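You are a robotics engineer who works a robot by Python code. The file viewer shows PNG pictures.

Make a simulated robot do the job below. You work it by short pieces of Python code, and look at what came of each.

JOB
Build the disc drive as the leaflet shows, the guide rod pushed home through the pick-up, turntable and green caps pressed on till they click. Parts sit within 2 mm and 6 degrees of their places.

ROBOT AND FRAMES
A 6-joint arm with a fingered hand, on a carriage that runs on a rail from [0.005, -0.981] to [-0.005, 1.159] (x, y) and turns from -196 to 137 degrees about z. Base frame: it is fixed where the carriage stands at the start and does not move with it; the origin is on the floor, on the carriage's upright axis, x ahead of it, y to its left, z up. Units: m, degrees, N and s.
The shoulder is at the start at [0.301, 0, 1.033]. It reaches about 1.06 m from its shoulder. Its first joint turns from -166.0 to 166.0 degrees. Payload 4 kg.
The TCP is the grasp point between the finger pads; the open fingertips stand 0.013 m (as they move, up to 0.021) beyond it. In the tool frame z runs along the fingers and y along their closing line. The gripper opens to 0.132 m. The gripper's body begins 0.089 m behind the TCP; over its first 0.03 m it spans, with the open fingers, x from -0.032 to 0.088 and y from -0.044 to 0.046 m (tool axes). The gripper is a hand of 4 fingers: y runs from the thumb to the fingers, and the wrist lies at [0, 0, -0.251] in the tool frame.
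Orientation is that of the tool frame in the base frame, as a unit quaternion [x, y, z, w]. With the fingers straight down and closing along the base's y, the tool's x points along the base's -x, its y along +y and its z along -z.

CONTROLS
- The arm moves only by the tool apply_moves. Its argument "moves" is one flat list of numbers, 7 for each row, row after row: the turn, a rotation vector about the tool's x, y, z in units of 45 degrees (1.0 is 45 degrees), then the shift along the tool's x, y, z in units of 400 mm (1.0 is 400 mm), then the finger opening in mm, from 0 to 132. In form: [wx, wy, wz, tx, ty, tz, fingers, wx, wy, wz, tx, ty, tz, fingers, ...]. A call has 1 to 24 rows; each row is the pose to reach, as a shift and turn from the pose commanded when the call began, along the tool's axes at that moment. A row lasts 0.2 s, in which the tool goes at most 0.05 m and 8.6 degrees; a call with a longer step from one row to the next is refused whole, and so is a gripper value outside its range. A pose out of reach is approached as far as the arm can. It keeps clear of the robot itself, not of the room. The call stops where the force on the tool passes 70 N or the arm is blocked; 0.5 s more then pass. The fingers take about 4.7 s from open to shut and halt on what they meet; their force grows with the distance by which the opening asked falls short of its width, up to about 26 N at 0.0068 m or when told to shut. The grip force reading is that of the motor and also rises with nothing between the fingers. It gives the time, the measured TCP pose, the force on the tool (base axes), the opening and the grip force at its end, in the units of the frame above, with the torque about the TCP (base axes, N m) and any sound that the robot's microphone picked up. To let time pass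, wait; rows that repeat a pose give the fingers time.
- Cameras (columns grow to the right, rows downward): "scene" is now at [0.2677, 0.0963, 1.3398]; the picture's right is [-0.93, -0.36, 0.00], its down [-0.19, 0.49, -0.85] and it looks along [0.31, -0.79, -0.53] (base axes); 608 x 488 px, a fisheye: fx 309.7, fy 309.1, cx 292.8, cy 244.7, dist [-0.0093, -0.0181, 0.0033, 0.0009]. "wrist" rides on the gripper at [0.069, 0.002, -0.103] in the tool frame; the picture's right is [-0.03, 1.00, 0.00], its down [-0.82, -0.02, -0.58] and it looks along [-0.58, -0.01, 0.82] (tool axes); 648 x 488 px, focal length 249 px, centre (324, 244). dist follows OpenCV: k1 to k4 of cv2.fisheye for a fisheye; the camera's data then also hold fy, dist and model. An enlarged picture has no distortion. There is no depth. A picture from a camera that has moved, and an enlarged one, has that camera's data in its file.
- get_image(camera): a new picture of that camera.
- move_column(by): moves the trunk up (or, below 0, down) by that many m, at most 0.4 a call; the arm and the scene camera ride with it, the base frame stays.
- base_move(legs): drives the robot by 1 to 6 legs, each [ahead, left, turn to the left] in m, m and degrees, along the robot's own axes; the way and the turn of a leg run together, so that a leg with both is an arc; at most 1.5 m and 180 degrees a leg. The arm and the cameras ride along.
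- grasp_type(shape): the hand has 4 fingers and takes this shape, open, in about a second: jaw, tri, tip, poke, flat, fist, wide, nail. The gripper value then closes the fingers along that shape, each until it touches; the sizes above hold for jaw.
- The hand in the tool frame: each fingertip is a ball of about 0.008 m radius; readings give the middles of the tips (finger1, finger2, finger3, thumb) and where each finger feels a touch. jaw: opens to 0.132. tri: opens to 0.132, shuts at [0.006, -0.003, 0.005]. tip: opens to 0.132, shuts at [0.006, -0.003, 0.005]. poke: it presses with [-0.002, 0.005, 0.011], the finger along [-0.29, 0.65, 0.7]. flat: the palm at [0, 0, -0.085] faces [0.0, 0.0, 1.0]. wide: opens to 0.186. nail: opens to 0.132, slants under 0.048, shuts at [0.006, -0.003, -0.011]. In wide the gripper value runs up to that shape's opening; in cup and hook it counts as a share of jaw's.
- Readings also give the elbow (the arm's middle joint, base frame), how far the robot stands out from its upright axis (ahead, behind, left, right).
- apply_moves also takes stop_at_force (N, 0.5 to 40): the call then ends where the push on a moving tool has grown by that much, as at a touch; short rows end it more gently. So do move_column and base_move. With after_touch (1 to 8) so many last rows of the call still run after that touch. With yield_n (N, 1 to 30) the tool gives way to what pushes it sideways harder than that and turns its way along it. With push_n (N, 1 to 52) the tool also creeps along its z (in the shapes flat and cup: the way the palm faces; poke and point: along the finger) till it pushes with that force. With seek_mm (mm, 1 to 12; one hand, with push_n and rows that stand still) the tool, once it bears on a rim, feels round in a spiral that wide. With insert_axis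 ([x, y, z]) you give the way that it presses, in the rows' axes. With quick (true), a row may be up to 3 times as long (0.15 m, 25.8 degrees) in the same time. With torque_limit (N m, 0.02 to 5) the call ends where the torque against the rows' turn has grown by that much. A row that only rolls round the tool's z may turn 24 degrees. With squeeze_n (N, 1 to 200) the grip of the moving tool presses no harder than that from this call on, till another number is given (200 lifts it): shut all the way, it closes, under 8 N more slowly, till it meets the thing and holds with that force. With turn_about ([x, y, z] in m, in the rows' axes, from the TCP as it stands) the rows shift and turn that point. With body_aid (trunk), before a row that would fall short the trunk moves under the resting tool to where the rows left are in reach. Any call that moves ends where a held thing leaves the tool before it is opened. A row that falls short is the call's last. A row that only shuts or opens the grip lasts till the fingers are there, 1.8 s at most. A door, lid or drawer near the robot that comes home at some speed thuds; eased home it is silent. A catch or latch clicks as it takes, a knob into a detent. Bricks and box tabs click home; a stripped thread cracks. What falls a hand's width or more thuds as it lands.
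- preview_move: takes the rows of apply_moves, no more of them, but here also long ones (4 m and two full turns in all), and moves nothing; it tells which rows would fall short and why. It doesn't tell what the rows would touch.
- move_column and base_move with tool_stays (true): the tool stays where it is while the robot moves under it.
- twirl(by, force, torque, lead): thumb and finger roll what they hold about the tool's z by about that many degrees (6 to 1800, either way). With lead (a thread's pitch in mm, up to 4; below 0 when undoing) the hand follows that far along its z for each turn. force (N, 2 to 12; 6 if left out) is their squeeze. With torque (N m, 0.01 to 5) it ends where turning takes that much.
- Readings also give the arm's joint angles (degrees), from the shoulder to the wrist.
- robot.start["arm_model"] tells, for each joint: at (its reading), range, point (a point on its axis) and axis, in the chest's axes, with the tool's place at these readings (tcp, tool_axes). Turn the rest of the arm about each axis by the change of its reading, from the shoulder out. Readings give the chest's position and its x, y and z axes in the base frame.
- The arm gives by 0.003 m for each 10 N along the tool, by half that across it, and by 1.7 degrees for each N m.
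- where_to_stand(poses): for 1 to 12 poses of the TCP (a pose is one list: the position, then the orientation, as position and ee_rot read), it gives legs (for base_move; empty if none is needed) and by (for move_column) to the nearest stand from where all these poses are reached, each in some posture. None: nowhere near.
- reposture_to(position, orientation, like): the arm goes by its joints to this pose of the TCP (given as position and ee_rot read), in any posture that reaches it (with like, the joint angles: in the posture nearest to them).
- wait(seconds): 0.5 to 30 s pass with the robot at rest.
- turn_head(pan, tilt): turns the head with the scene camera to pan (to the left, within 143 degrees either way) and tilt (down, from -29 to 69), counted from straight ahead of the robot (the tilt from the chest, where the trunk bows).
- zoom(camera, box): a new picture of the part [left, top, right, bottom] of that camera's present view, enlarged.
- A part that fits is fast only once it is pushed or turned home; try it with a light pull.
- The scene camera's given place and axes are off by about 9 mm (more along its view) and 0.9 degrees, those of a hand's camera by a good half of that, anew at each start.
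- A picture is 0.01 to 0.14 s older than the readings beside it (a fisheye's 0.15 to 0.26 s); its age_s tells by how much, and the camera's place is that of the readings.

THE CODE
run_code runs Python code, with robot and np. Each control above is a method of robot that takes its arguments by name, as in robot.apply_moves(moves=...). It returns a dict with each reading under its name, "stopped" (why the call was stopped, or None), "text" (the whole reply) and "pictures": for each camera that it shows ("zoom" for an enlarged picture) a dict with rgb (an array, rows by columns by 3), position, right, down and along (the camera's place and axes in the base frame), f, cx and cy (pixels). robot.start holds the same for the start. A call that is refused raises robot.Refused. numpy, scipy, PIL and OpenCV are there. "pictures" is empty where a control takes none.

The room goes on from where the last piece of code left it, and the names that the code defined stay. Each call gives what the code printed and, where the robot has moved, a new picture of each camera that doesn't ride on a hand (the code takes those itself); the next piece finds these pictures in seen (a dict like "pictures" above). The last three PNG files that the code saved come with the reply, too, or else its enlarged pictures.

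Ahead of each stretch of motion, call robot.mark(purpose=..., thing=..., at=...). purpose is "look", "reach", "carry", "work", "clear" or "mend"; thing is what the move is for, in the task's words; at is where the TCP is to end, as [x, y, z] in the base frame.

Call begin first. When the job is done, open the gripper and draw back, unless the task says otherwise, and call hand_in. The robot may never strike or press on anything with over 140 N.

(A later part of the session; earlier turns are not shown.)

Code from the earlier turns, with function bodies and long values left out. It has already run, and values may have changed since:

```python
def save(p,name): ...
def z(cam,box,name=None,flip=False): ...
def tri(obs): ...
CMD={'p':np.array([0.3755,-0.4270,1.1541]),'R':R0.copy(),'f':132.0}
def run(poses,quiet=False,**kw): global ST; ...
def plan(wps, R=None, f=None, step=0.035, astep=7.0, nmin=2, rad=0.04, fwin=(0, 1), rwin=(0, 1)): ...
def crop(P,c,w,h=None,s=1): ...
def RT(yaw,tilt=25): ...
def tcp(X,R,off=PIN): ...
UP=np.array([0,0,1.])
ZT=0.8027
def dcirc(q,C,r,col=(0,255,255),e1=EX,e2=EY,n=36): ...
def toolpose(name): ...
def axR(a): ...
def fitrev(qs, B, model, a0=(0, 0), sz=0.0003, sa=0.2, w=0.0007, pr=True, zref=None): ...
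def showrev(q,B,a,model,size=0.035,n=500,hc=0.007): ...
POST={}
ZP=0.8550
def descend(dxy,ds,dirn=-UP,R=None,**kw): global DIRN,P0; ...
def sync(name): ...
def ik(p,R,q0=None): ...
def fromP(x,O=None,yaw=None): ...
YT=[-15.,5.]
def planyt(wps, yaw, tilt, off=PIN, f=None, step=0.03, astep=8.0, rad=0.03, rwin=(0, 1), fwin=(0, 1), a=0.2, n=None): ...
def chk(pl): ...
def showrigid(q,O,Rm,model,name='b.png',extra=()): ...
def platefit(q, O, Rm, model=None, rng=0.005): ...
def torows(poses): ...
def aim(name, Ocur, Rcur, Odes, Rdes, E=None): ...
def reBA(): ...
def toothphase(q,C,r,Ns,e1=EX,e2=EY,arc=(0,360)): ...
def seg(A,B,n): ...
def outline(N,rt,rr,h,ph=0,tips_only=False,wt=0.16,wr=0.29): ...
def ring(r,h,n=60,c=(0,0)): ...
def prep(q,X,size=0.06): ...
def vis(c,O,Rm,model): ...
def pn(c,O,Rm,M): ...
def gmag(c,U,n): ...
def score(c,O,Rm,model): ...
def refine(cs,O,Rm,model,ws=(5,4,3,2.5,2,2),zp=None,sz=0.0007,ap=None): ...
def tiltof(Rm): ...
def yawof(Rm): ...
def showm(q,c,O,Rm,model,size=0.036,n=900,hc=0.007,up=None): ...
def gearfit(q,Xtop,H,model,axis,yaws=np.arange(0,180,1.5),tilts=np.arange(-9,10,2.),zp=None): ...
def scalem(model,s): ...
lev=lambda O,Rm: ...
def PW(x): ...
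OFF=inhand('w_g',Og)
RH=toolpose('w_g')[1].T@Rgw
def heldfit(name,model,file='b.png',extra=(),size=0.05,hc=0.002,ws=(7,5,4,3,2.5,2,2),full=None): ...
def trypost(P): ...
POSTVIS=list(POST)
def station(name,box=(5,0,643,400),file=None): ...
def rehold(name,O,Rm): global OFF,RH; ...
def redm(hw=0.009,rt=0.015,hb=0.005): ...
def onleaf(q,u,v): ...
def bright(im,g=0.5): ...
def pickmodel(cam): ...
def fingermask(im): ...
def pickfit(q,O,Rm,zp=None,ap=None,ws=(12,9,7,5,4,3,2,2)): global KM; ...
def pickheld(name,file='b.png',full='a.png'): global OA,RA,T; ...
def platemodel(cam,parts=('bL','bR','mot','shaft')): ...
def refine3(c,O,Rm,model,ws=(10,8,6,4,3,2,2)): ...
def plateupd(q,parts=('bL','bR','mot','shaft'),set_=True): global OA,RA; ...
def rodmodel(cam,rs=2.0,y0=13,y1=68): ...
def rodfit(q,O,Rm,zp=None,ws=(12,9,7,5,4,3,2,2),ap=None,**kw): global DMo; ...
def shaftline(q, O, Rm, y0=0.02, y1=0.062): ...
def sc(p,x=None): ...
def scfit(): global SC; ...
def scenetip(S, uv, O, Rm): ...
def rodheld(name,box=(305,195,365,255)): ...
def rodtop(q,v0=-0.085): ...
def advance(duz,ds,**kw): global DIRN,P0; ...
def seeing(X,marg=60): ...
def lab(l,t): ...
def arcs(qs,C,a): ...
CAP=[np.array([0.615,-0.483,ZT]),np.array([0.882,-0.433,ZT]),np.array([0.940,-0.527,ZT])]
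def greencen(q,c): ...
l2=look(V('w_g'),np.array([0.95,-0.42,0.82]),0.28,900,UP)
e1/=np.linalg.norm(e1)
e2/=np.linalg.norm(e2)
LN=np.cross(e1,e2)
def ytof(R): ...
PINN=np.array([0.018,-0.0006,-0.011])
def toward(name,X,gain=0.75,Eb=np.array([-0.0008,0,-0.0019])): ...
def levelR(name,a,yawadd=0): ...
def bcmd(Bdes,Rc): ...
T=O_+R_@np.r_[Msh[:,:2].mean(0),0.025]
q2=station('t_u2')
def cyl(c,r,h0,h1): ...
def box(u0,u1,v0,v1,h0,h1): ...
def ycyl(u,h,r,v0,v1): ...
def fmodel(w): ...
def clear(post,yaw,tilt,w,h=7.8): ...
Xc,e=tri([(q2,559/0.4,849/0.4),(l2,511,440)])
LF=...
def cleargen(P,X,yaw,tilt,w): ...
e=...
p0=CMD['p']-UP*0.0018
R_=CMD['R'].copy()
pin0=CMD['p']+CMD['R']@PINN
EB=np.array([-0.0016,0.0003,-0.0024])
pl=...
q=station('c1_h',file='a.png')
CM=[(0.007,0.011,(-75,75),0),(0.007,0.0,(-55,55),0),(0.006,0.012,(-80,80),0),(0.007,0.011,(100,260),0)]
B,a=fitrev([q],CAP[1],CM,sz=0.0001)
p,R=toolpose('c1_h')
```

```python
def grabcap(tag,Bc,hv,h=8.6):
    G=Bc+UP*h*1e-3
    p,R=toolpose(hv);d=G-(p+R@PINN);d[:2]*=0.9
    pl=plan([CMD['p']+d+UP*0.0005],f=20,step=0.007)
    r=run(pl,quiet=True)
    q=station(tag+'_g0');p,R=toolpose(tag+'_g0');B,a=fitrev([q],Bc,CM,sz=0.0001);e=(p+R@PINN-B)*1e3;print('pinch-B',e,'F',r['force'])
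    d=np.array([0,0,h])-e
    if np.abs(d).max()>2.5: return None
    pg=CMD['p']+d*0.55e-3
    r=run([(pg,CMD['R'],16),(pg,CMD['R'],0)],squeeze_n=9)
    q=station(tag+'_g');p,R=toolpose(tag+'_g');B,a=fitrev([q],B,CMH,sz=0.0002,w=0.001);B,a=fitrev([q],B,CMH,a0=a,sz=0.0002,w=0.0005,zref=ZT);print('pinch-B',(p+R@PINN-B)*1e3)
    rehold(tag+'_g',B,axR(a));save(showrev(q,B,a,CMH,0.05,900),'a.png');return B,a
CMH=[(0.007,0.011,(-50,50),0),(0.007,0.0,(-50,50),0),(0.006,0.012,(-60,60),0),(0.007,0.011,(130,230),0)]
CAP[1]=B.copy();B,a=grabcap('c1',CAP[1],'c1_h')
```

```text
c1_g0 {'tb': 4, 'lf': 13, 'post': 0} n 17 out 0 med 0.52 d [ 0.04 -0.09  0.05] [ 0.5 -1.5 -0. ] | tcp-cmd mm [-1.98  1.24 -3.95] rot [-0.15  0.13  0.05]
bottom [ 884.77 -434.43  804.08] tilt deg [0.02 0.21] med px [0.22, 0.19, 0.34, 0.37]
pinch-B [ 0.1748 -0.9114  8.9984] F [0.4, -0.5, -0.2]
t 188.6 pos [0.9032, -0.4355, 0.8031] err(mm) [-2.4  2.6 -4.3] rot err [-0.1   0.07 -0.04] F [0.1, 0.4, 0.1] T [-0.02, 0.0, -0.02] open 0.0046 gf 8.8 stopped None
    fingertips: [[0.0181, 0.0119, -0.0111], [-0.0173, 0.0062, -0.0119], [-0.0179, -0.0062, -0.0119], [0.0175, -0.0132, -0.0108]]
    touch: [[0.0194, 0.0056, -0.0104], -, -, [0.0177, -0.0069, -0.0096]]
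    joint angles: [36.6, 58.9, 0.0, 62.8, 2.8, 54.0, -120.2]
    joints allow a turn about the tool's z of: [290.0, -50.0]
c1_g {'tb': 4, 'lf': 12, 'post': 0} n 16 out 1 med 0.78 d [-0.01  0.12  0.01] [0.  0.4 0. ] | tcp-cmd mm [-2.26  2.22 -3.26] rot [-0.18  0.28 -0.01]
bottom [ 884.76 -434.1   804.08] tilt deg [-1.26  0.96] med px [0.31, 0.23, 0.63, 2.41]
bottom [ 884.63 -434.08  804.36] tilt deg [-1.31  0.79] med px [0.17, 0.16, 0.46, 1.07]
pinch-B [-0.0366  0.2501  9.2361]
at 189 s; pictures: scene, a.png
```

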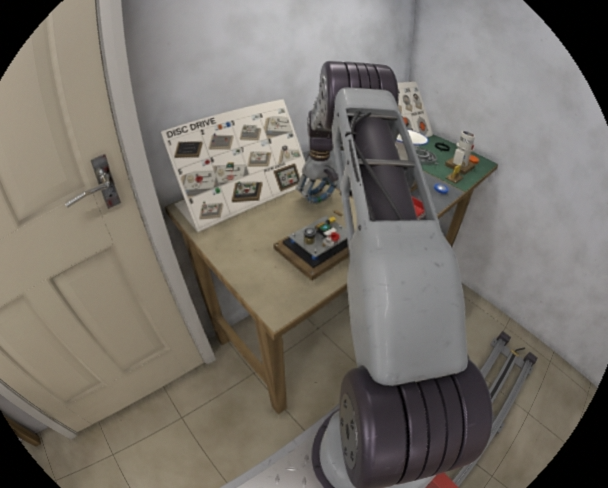

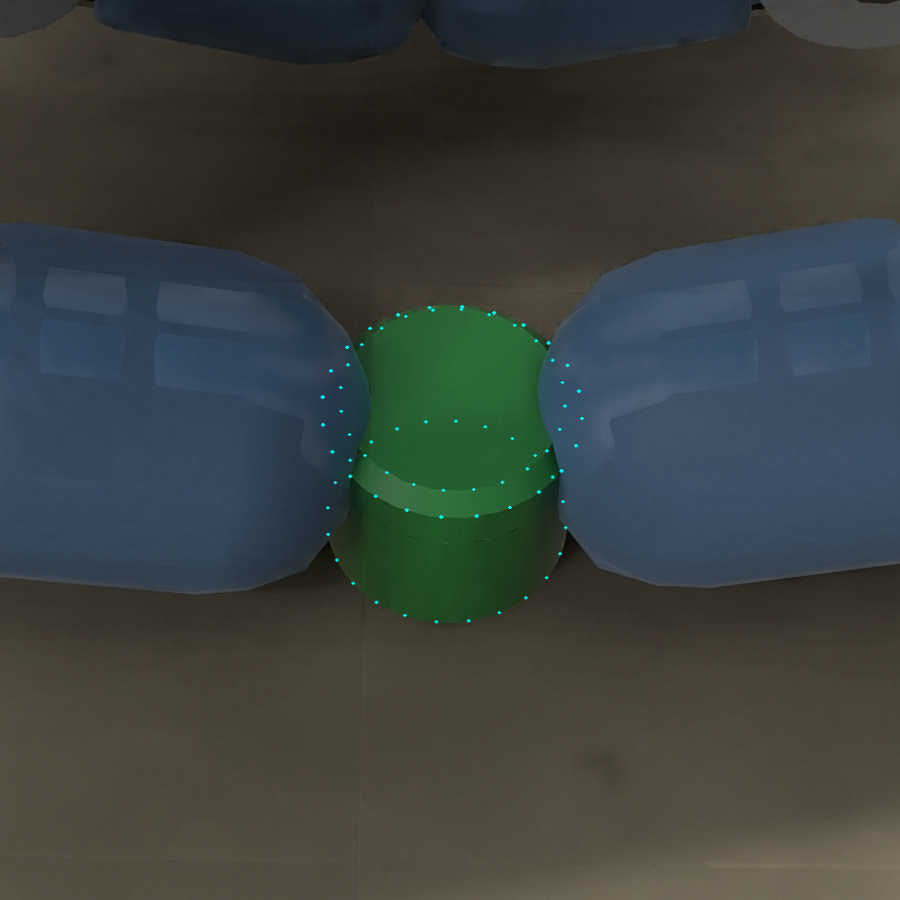

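```python
print(POSTVIS)
def capstation(name,box=(285,200,350,265)):
    global B,a,q
    q=station(name,file='a.png');sync(name);p,R=toolpose(name);Rp=R@RH;a0=Rp[:2,2]
    B,a=fitrev([q],p+R@OFF,CMH,a0=a0,sz=0.0003,w=0.0009,pr=False);B,a=fitrev([q],B,CMH,a0=a,sz=0.0003,w=0.0005,zref=(p+R@OFF)[2])
    print('to target',((B-T)*1e3).round(2),'pred',((p+R@OFF-T)*1e3).round(2))
    l=showrev(q,B,a,CMH,0.06,900,0.0)
    for h in (-0.0013,-0.0079): dcirc(l,T+UP*h,0.0025,(255,255,0),n=16)
    save(l,'b.png');save(crop(z('scene',list(box)),(304,304),608,608,2),'c.png')
T=np.r_[POST['postFL'][:2],ZP];POSTVIS=[n for n in POSTVIS if n!='postFL']
Rc=levelR('c1_g',a,22)@CMD['R'];E0=np.array([-0.0020,0.0016,-0.0034])
pl=plan([CMD['p']+UP*0.045,bcmd(T+np.array([0.03,-0.05,0.03]),Rc),bcmd(T+UP*0.022,Rc),bcmd(T+UP*0.0035,Rc)],R=Rc,step=0.022,rwin=(0.1,0.85),rad=0.03)
chk(pl)
robot.mark(purpose='carry',thing='green cap',at=bcmd(T-UP*0.008,Rc).tolist())
r=run(pl);capstation('c1_p')
```

```text
['postR', 'postNL', 'postFL']
rows 18 max step mm 21.649278428598905 deg 2.177996556160286
q end [  27.9   30.9   -0.   109.6    8.    36.5 -138.2    0. ] max dq [1.  3.1 0.  5.3 0.5 2.2 1.9 0. ] min [  27.9   30.    -0.    61.4    2.9   36.5 -138.7    0. ] max [  36.8   59.    -0.   109.6    8.    57.3 -120.3    0. ]
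every row is in reach
fingertips at the last pose, as now bent (base frame): [[0.762, -0.223, 0.868], [0.798, -0.221, 0.872], [0.801, -0.232, 0.872], [0.768, -0.248, 0.867]]
t 192.6 pos [0.784, -0.229, 0.8577] err(mm) [-0.7  3.  -4.3] rot err [-0.1  -0.13 -0.14] F [-0.8, 0.0, -0.6] T [0.0, 0.0, 0.02] open 0.0045 gf 8.7 stopped None
    fingertips: [[0.0181, 0.0119, -0.0111], [-0.0173, 0.0062, -0.0119], [-0.0179, -0.0062, -0.0119], [0.0175, -0.0132, -0.0108]]
    touch: [[0.0197, 0.0066, -0.0102], -, -, [0.0184, -0.0073, -0.0104]]
    joint angles: [27.7, 30.9, 0.0, 110.1, 8.2, 35.9, -138.0]
    joints allow a turn about the tool's z of: [310.0, -30.0]
c1_p {'tb': 14, 'lf': 25, 'post': 0} n 39 out 0 med 0.40 d [-0.07 -0.04 -0.01] [-0.7 -0.  -0.1] | tcp-cmd mm [-1.39  1.9  -3.36] rot [-0.03 -0.03 -0.09]
bottom [ 765.14 -235.46  858.82] tilt deg [ 0.12 -0.39] med px [0.16, 0.17, 0.3, 0.28]
to target [0.44 0.28 3.82] pred [0.6  0.33 3.53]
at 193 s; pictures: scene, a.png, b.png, c.png
```

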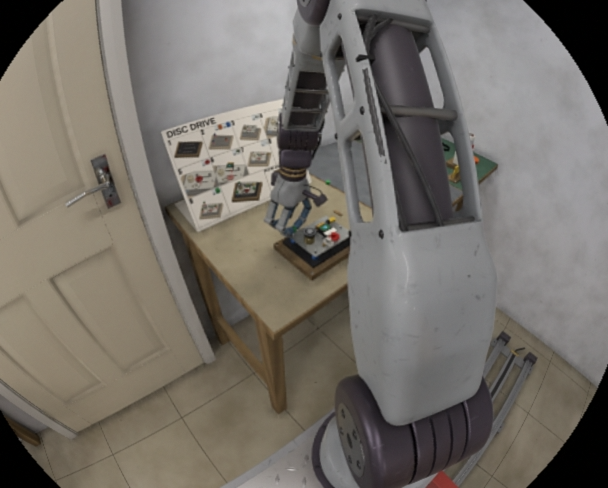

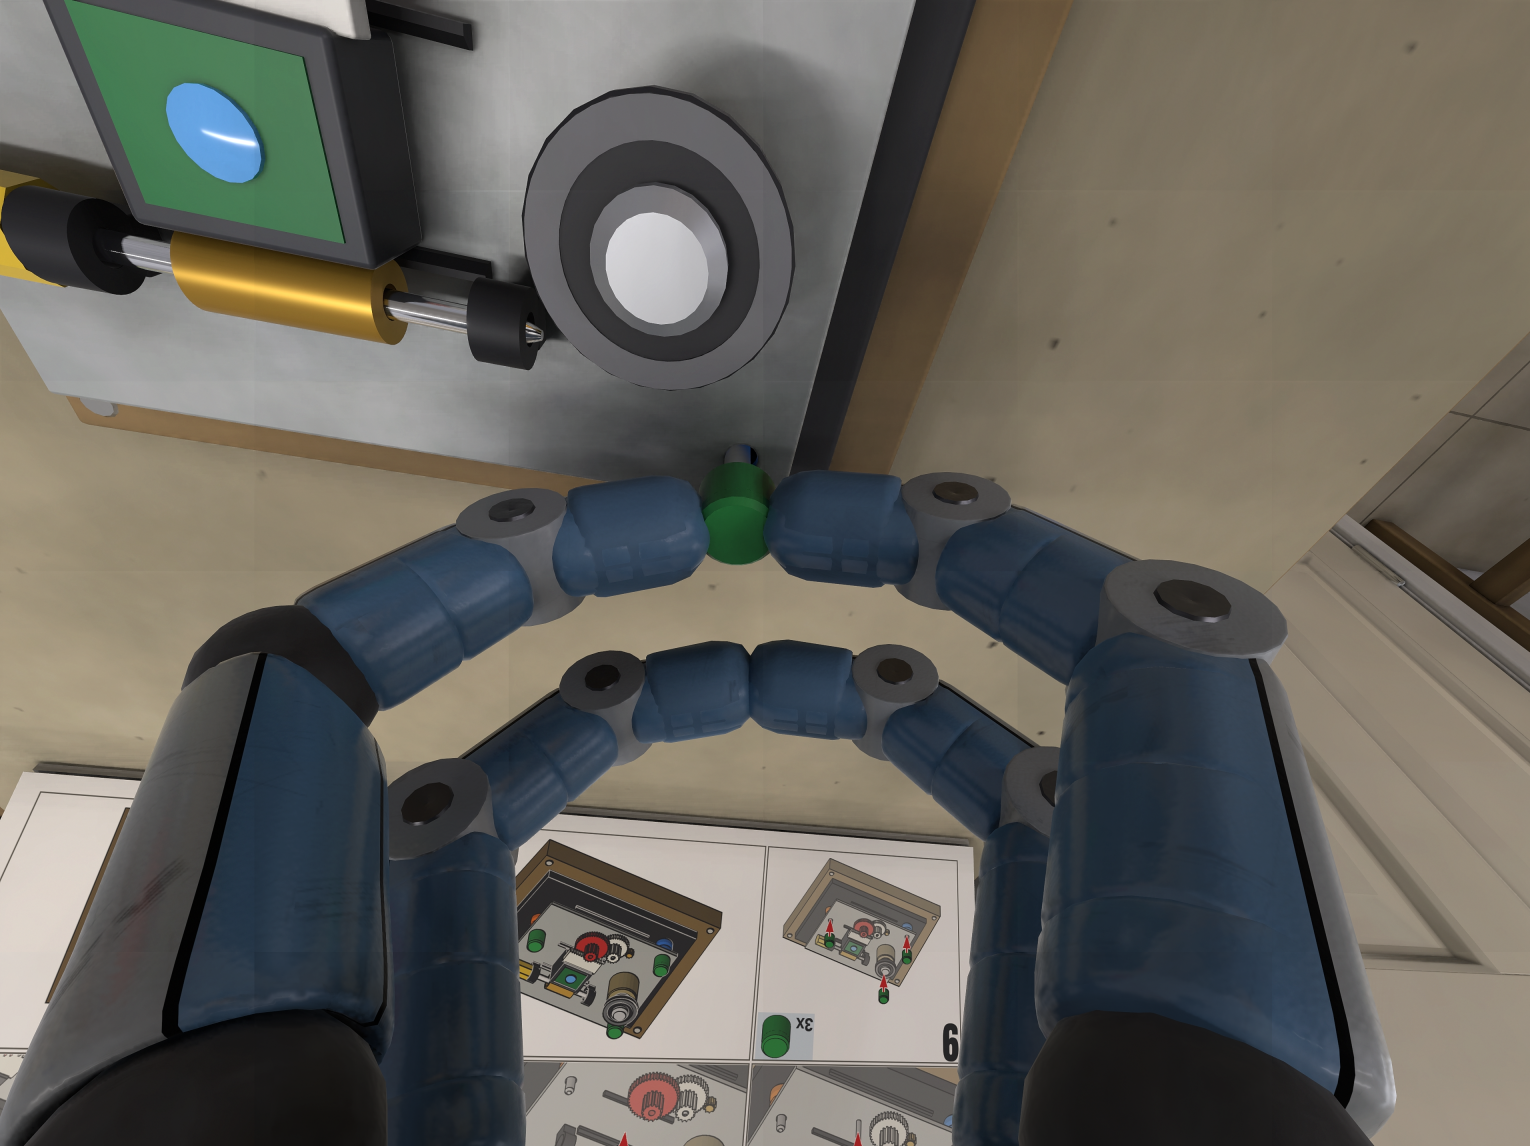

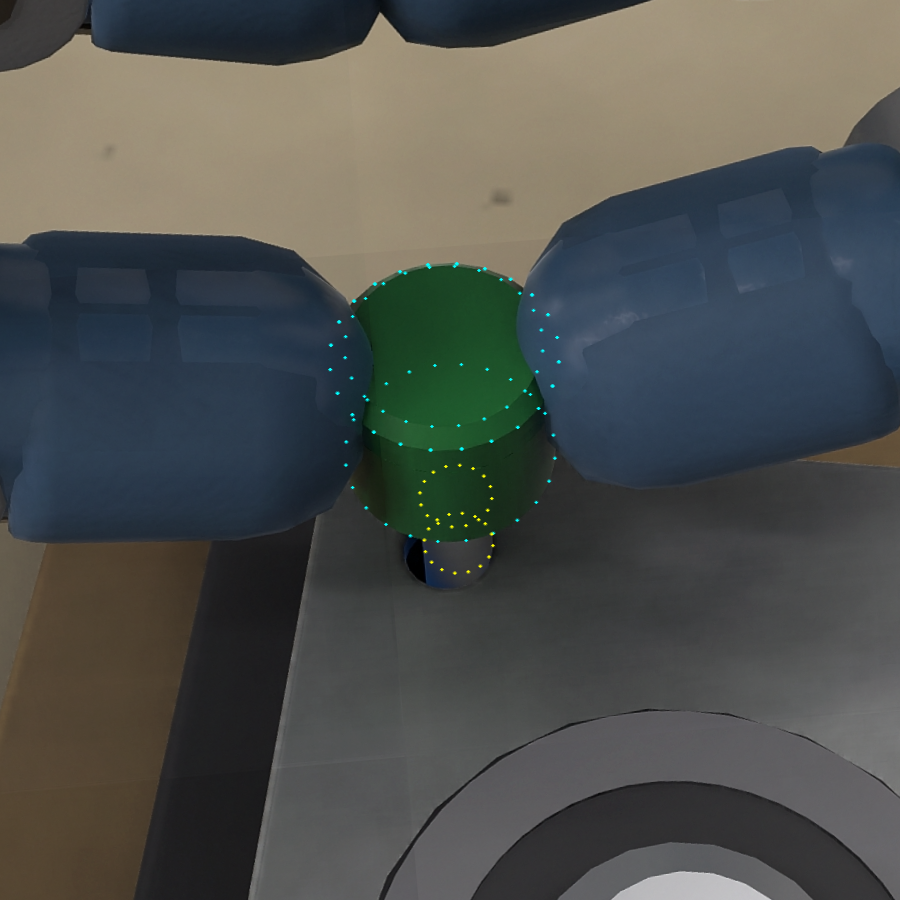

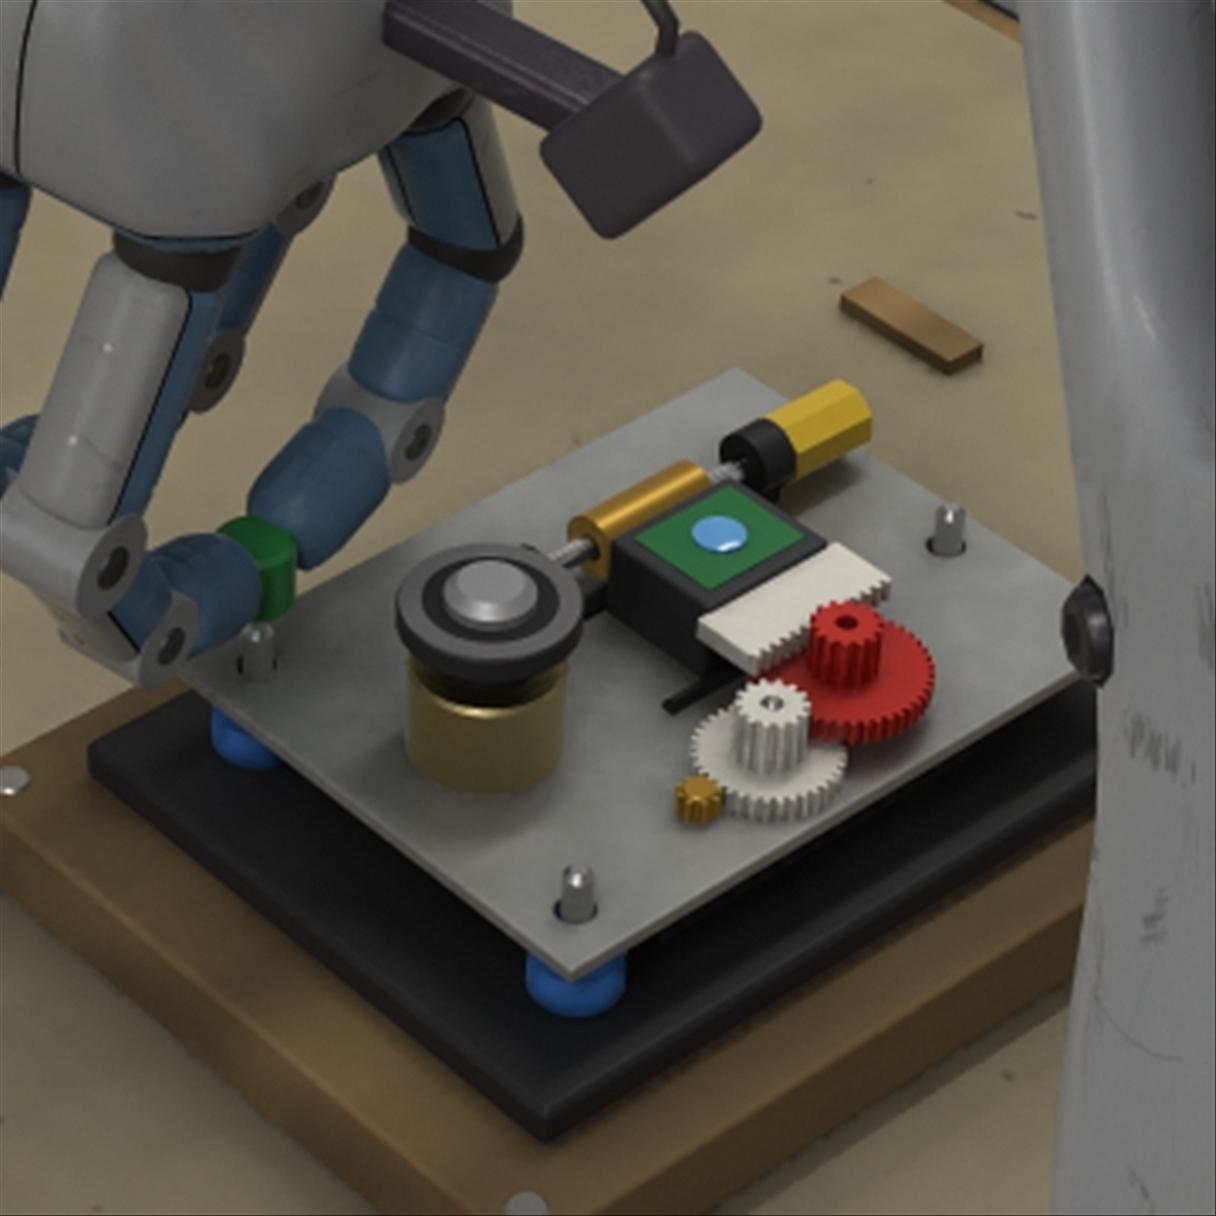

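```python
rehold('c1_p',B,axR(a));E0=np.array([-0.0015,0.0018,-0.0034])
robot.mark(purpose='work',thing='green cap',at=(CMD['p']-UP*0.0117).tolist())
r=descend((T-B)[:2]*800,[1.5,2,2,2,2,1.5,1,1,1,0.8,0.8],stop_at_force=5)
capstation('c1_s')
```

```text
t 195.0 pos [0.7832, -0.2304, 0.8472] err(mm) [0. 0. 0.] rot err [-0.12 -0.02 -0.14] F [0.4, -0.1, 2.7] T [-0.02, 0.03, -0.04] open 0.0047 gf 9.2 stopped stopped in row 10: the force on the tool changed by as much as was asked; the commanded pose now lies on the row's line, as far along as the tool got
    fingertips: [[0.0181, 0.0119, -0.0111], [-0.0173, 0.0062, -0.0119], [-0.0179, -0.0062, -0.0119], [0.0177, -0.0123, -0.0107]]
    touch: [[0.019, 0.0064, -0.0095], -, -, [0.0178, -0.0082, -0.0099]]
    joint angles: [27.8, 32.0, 0.0, 110.4, 8.3, 34.7, -138.4]
    joints allow a turn about the tool's z of: [310.0, -30.0]
    stopped in row 10: the force on the tool changed by as much as was asked; the commanded pose now lies on the row's line, as far along as the tool got
c1_s {'tb': 14, 'lf': 23, 'post': 0} n 36 out 0 med 0.43 d [0.06 0.11 0.  ] [ 0.4 -0.  -0.1] | tcp-cmd mm [-1.72  1.28 -2.97] rot [-0.06  0.06 -0.09]
bottom [ 764.72 -236.04  847.96] tilt deg [-0.2   0.27] med px [0.23, 0.15, 0.39, 1.25]
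to target [ 0.01 -0.3  -7.04] pred [-0.25 -0.57 -7.12]
at 195 s; pictures: scene, a.png, b.png, c.png
```

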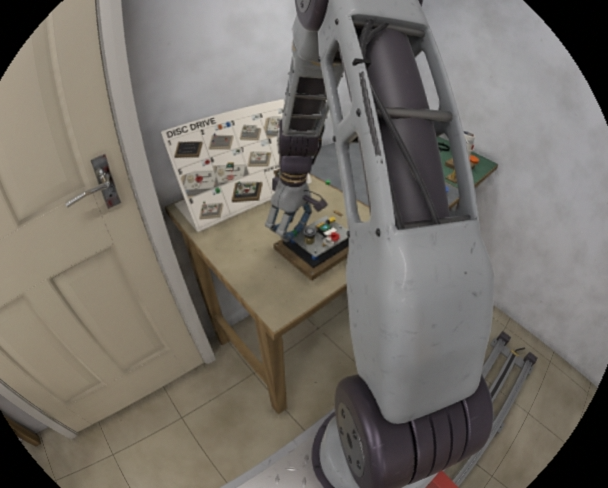

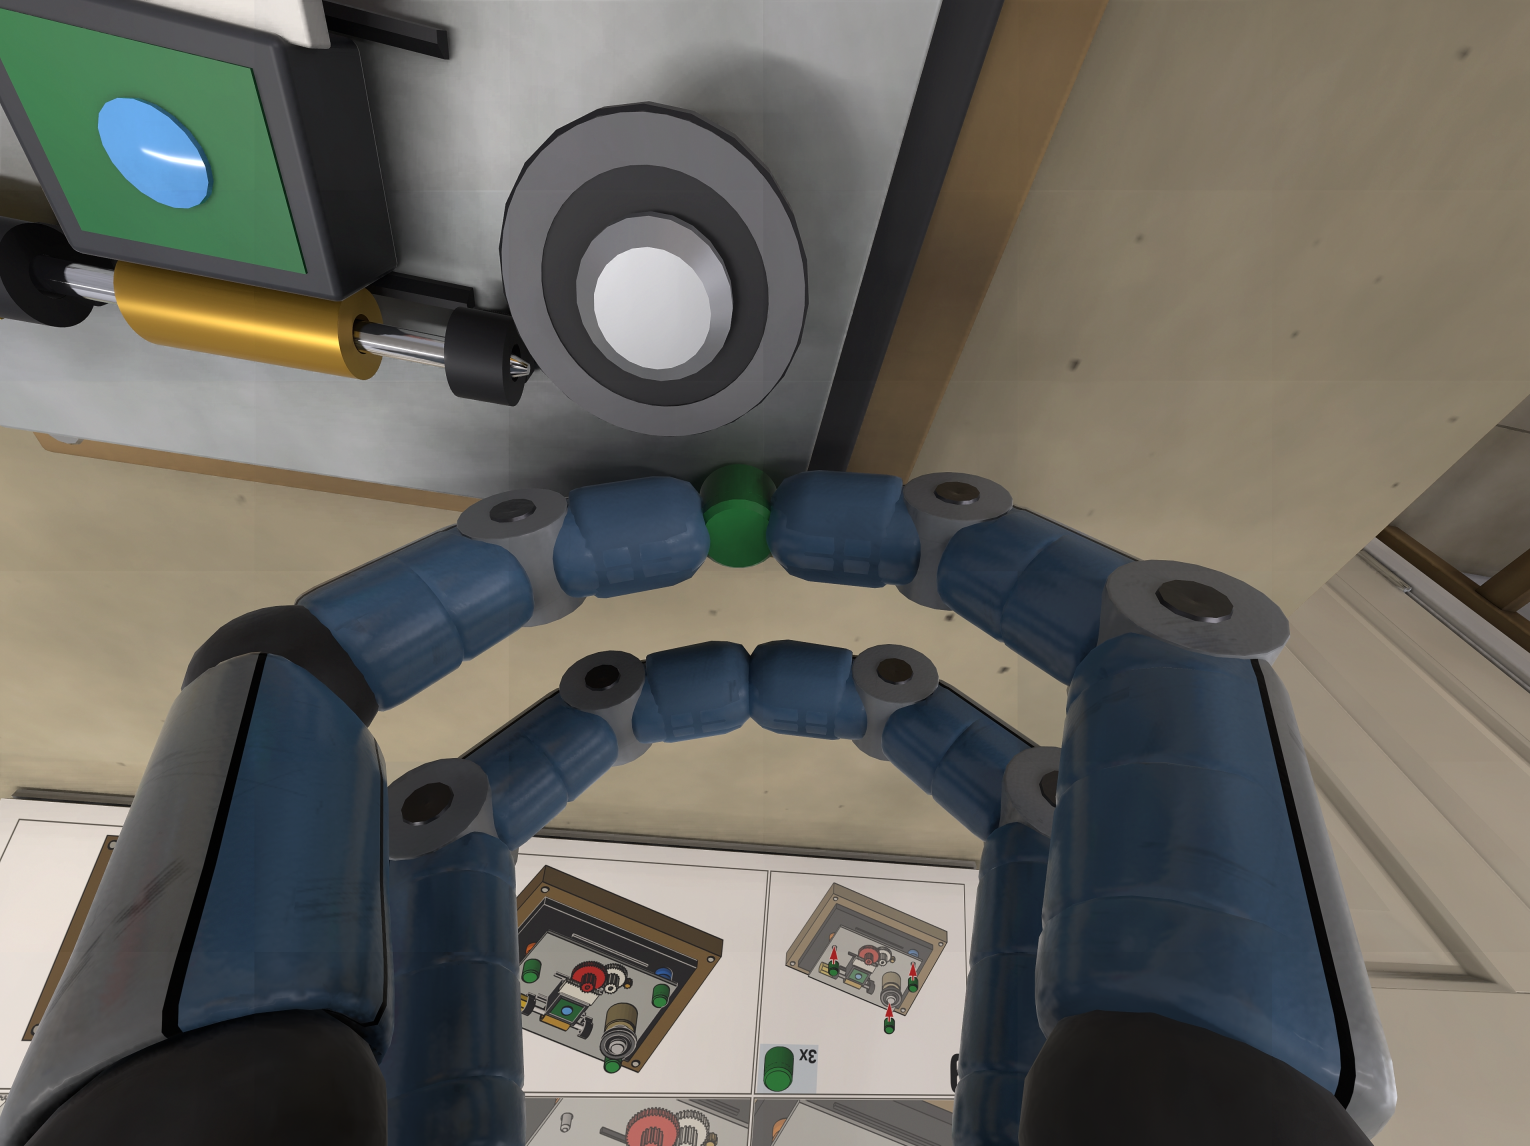

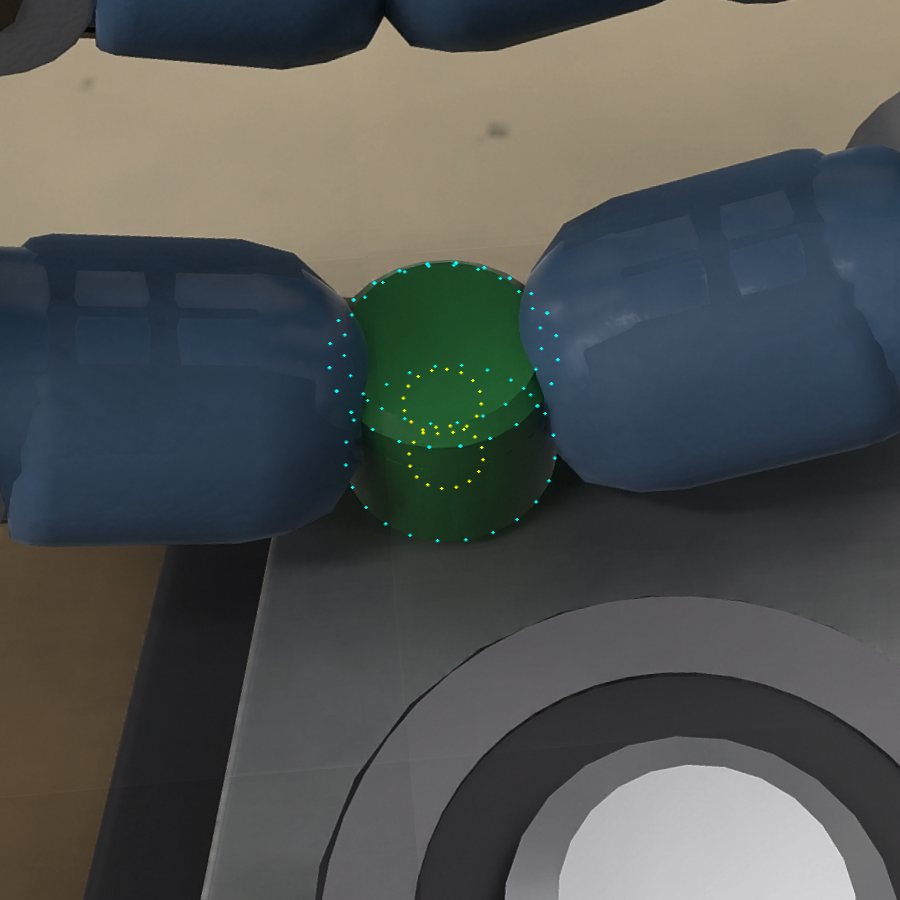

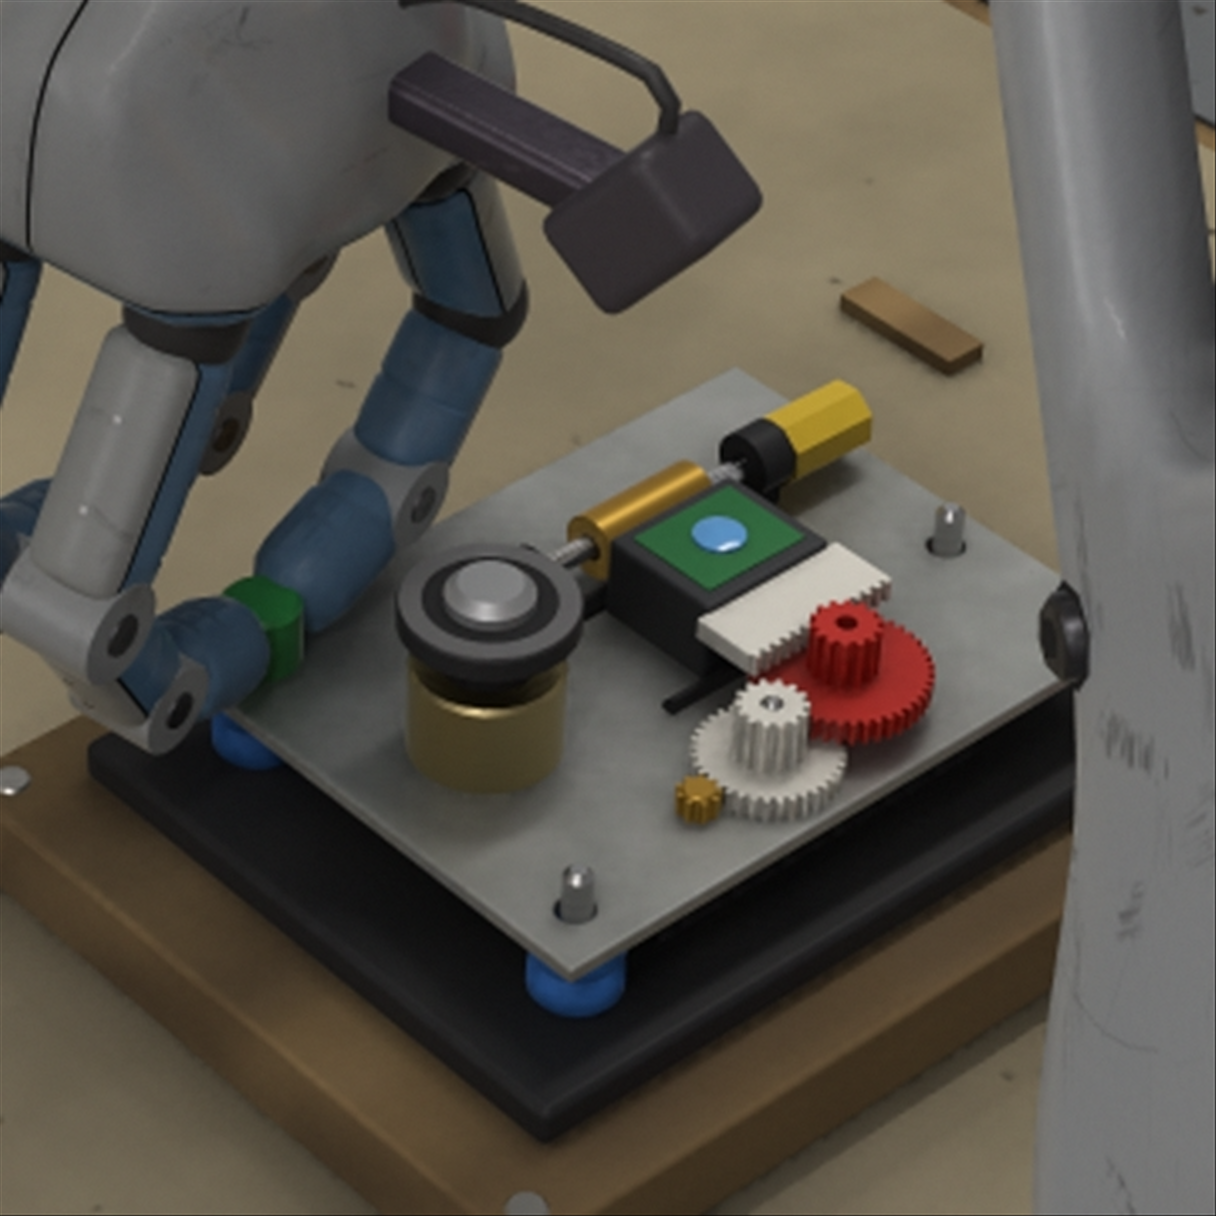

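```python
r=descend([0.05,0.15],[0.8]*8,stop_at_force=9,squeeze_n=14)
capstation('c1_s2')
```

```text
t 197.3 pos [0.7832, -0.2308, 0.8457] err(mm) [0. 0. 0.] rot err [-0.04  0.35 -0.37] F [1.3, 2.1, 3.1] T [-0.02, 0.07, -0.03] open 0.0034 gf 13.9 stopped stopped in row 8: the force on the tool changed by as much as was asked; the commanded pose now lies on the row's line, as far along as the tool got
    fingertips: [[0.0181, 0.0119, -0.0111], [-0.0177, 0.0053, -0.0116], [-0.0178, -0.0053, -0.0118], [0.0177, -0.0123, -0.0107]]
    touch: [[0.0196, 0.0066, -0.0084], -, -, [0.019, -0.0065, -0.0101]]
    joint angles: [27.7, 32.2, 0.0, 110.3, 7.9, 34.7, -137.8]
    joints allow a turn about the tool's z of: [310.0, -30.0]
    heard: snap
    stopped in row 8: the force on the tool changed by as much as was asked; the commanded pose now lies on the row's line, as far along as the tool got
c1_s2 {'tb': 11, 'lf': 24, 'post': 0} n 35 out 0 med 0.45 d [ 0.   -0.01  0.04] [ 0.7 -0.3 -1.4] | tcp-cmd mm [-1.66  1.2  -2.85] rot [-0.17  0.29 -0.25]
bottom [ 764.96 -235.61  846.69] tilt deg [-0.05  0.44] med px [0.24, 0.12, 0.3, 1.04]
to target [ 0.26  0.13 -8.31] pred [-0.15 -0.44 -8.42]
at 197 s; pictures: scene, a.png, b.png, c.png
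```

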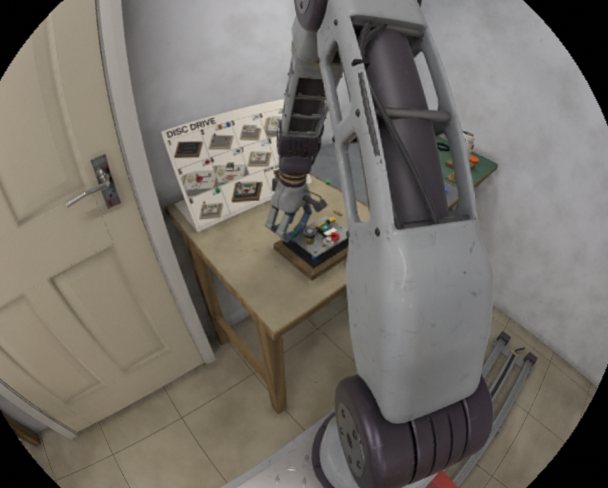

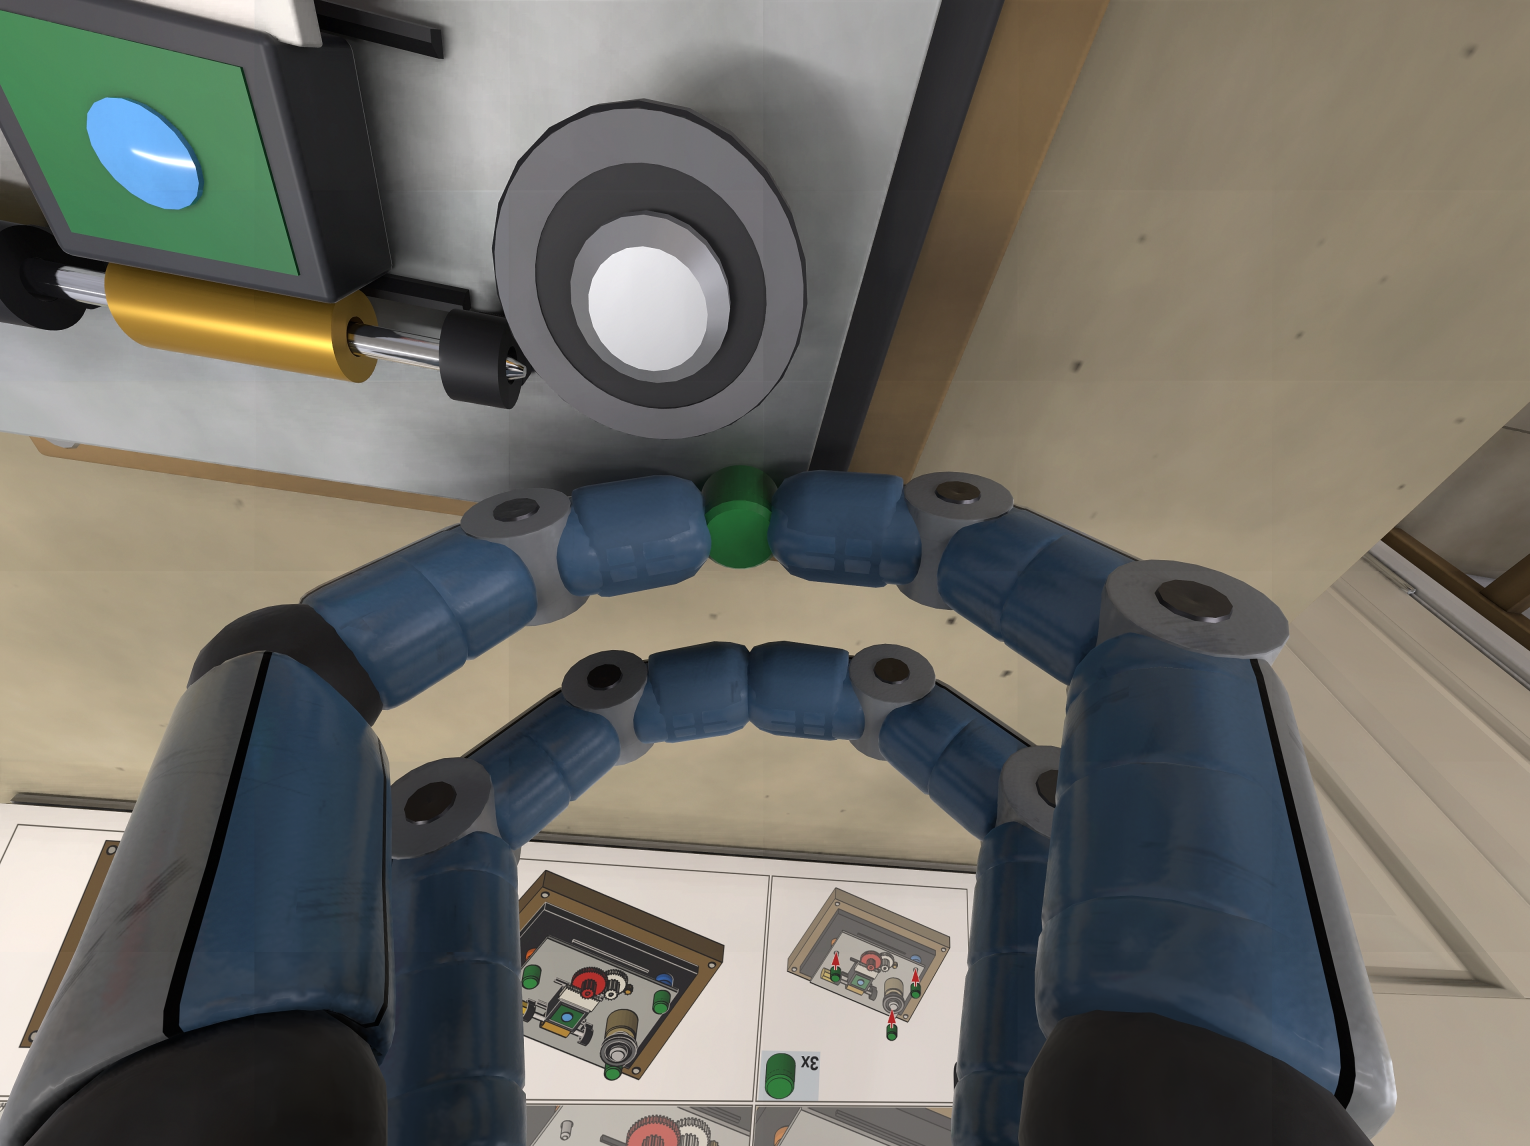

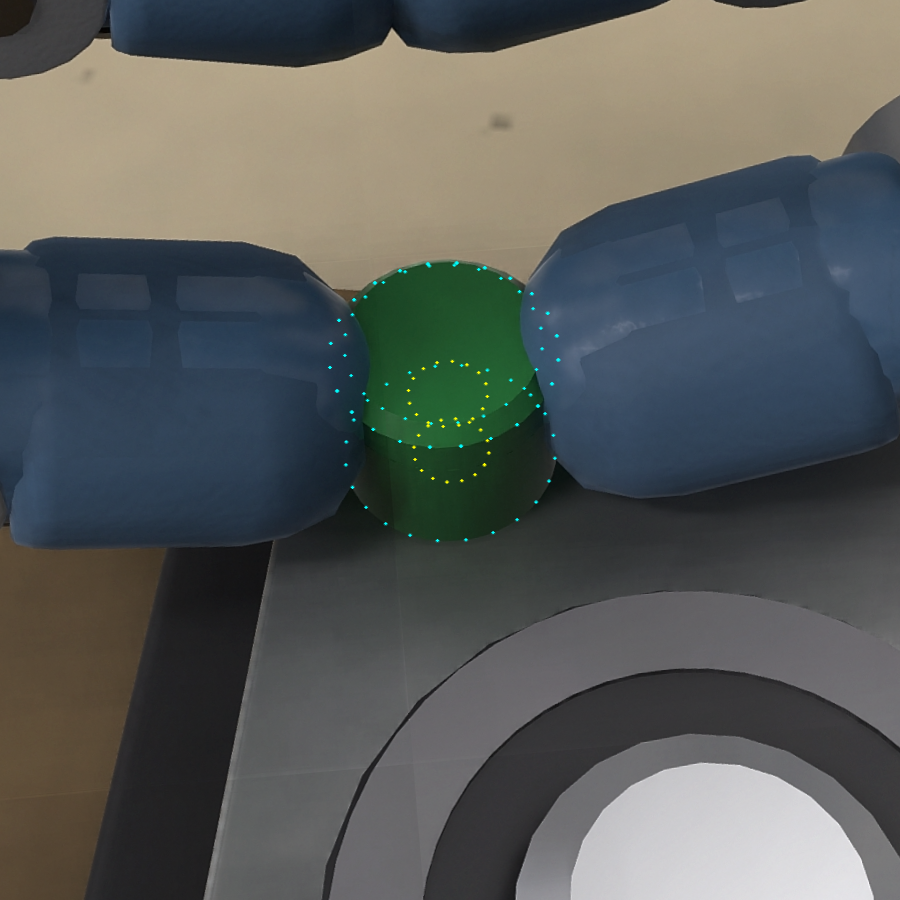

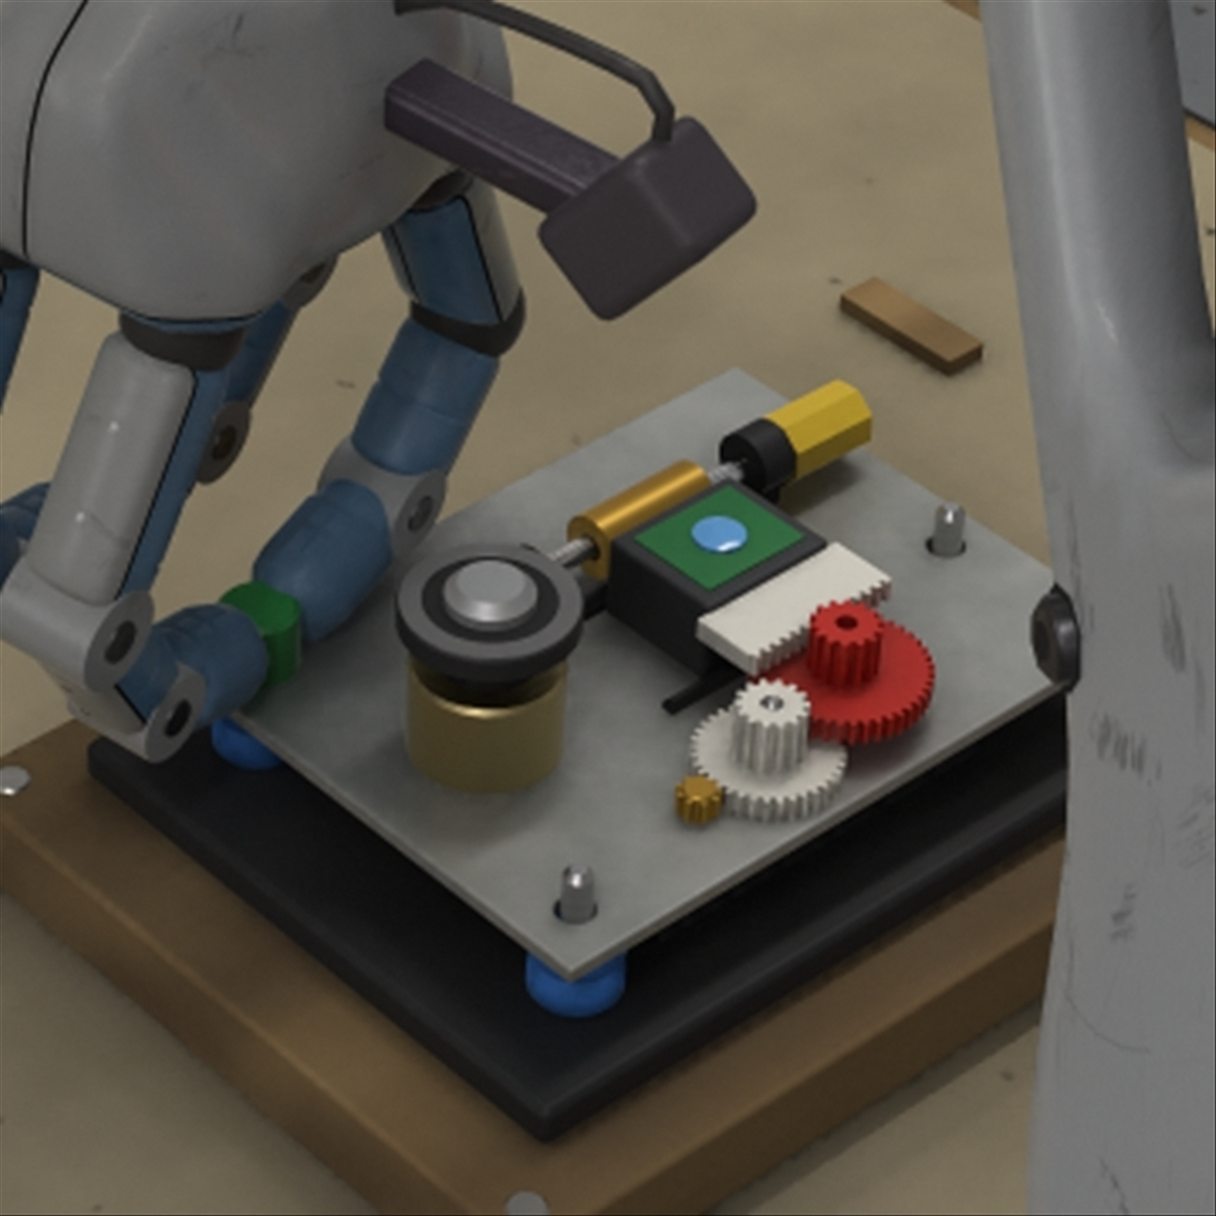

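```python
robot.mark(purpose='work',thing='green cap',at=(CMD['p']+UP*0.001).tolist())
r=descend([0.1,0.1],[-1.1,-1.1,-1.0,0,0])
q=station('c1_u');B,a=fitrev([q],B,CMH,a0=a,sz=0.0005,w=0.0008);print((B-T)*1e3)
```

```text
t 198.3 pos [0.7837, -0.2301, 0.8477] err(mm) [-0.8  1.9 -5.1] rot err [-0.03  0.23 -0.25] F [-0.2, 2.2, -3.1] T [0.02, -0.01, -0.01] open 0.0029 gf 13.5 stopped None
    mean force: [0.96, 1.55, -2.3]
    fingertips: [[0.0181, 0.0119, -0.0111], [-0.0177, 0.0053, -0.0116], [-0.0178, -0.0053, -0.0118], [0.0179, -0.0126, -0.01]]
    touch: [[0.0187, 0.0076, -0.0087], -, -, [0.0187, -0.0071, -0.0104]]
    joint angles: [27.7, 32.0, 0.0, 110.3, 8.1, 34.8, -138.0]
    joints allow a turn about the tool's z of: [310.0, -30.0]
c1_u {'tb': 13, 'lf': 24, 'post': 0} n 36 out 0 med 0.33 d [-0.07 -0.02  0.08] [ 2.1 -0.1  0.7] | tcp-cmd mm [-1.85  1.23 -4.87] rot [-0.09  0.18 -0.22]
bottom [ 764.87 -235.69  846.94] tilt deg [-0.25  0.42] med px [0.26, 0.23, 0.49, 1.6]
[ 0.1618  0.0523 -8.0612]
at 198 s; pictures: scene, 3141_zoom.png, 3142_zoom.png, 3143_zoom.png
```

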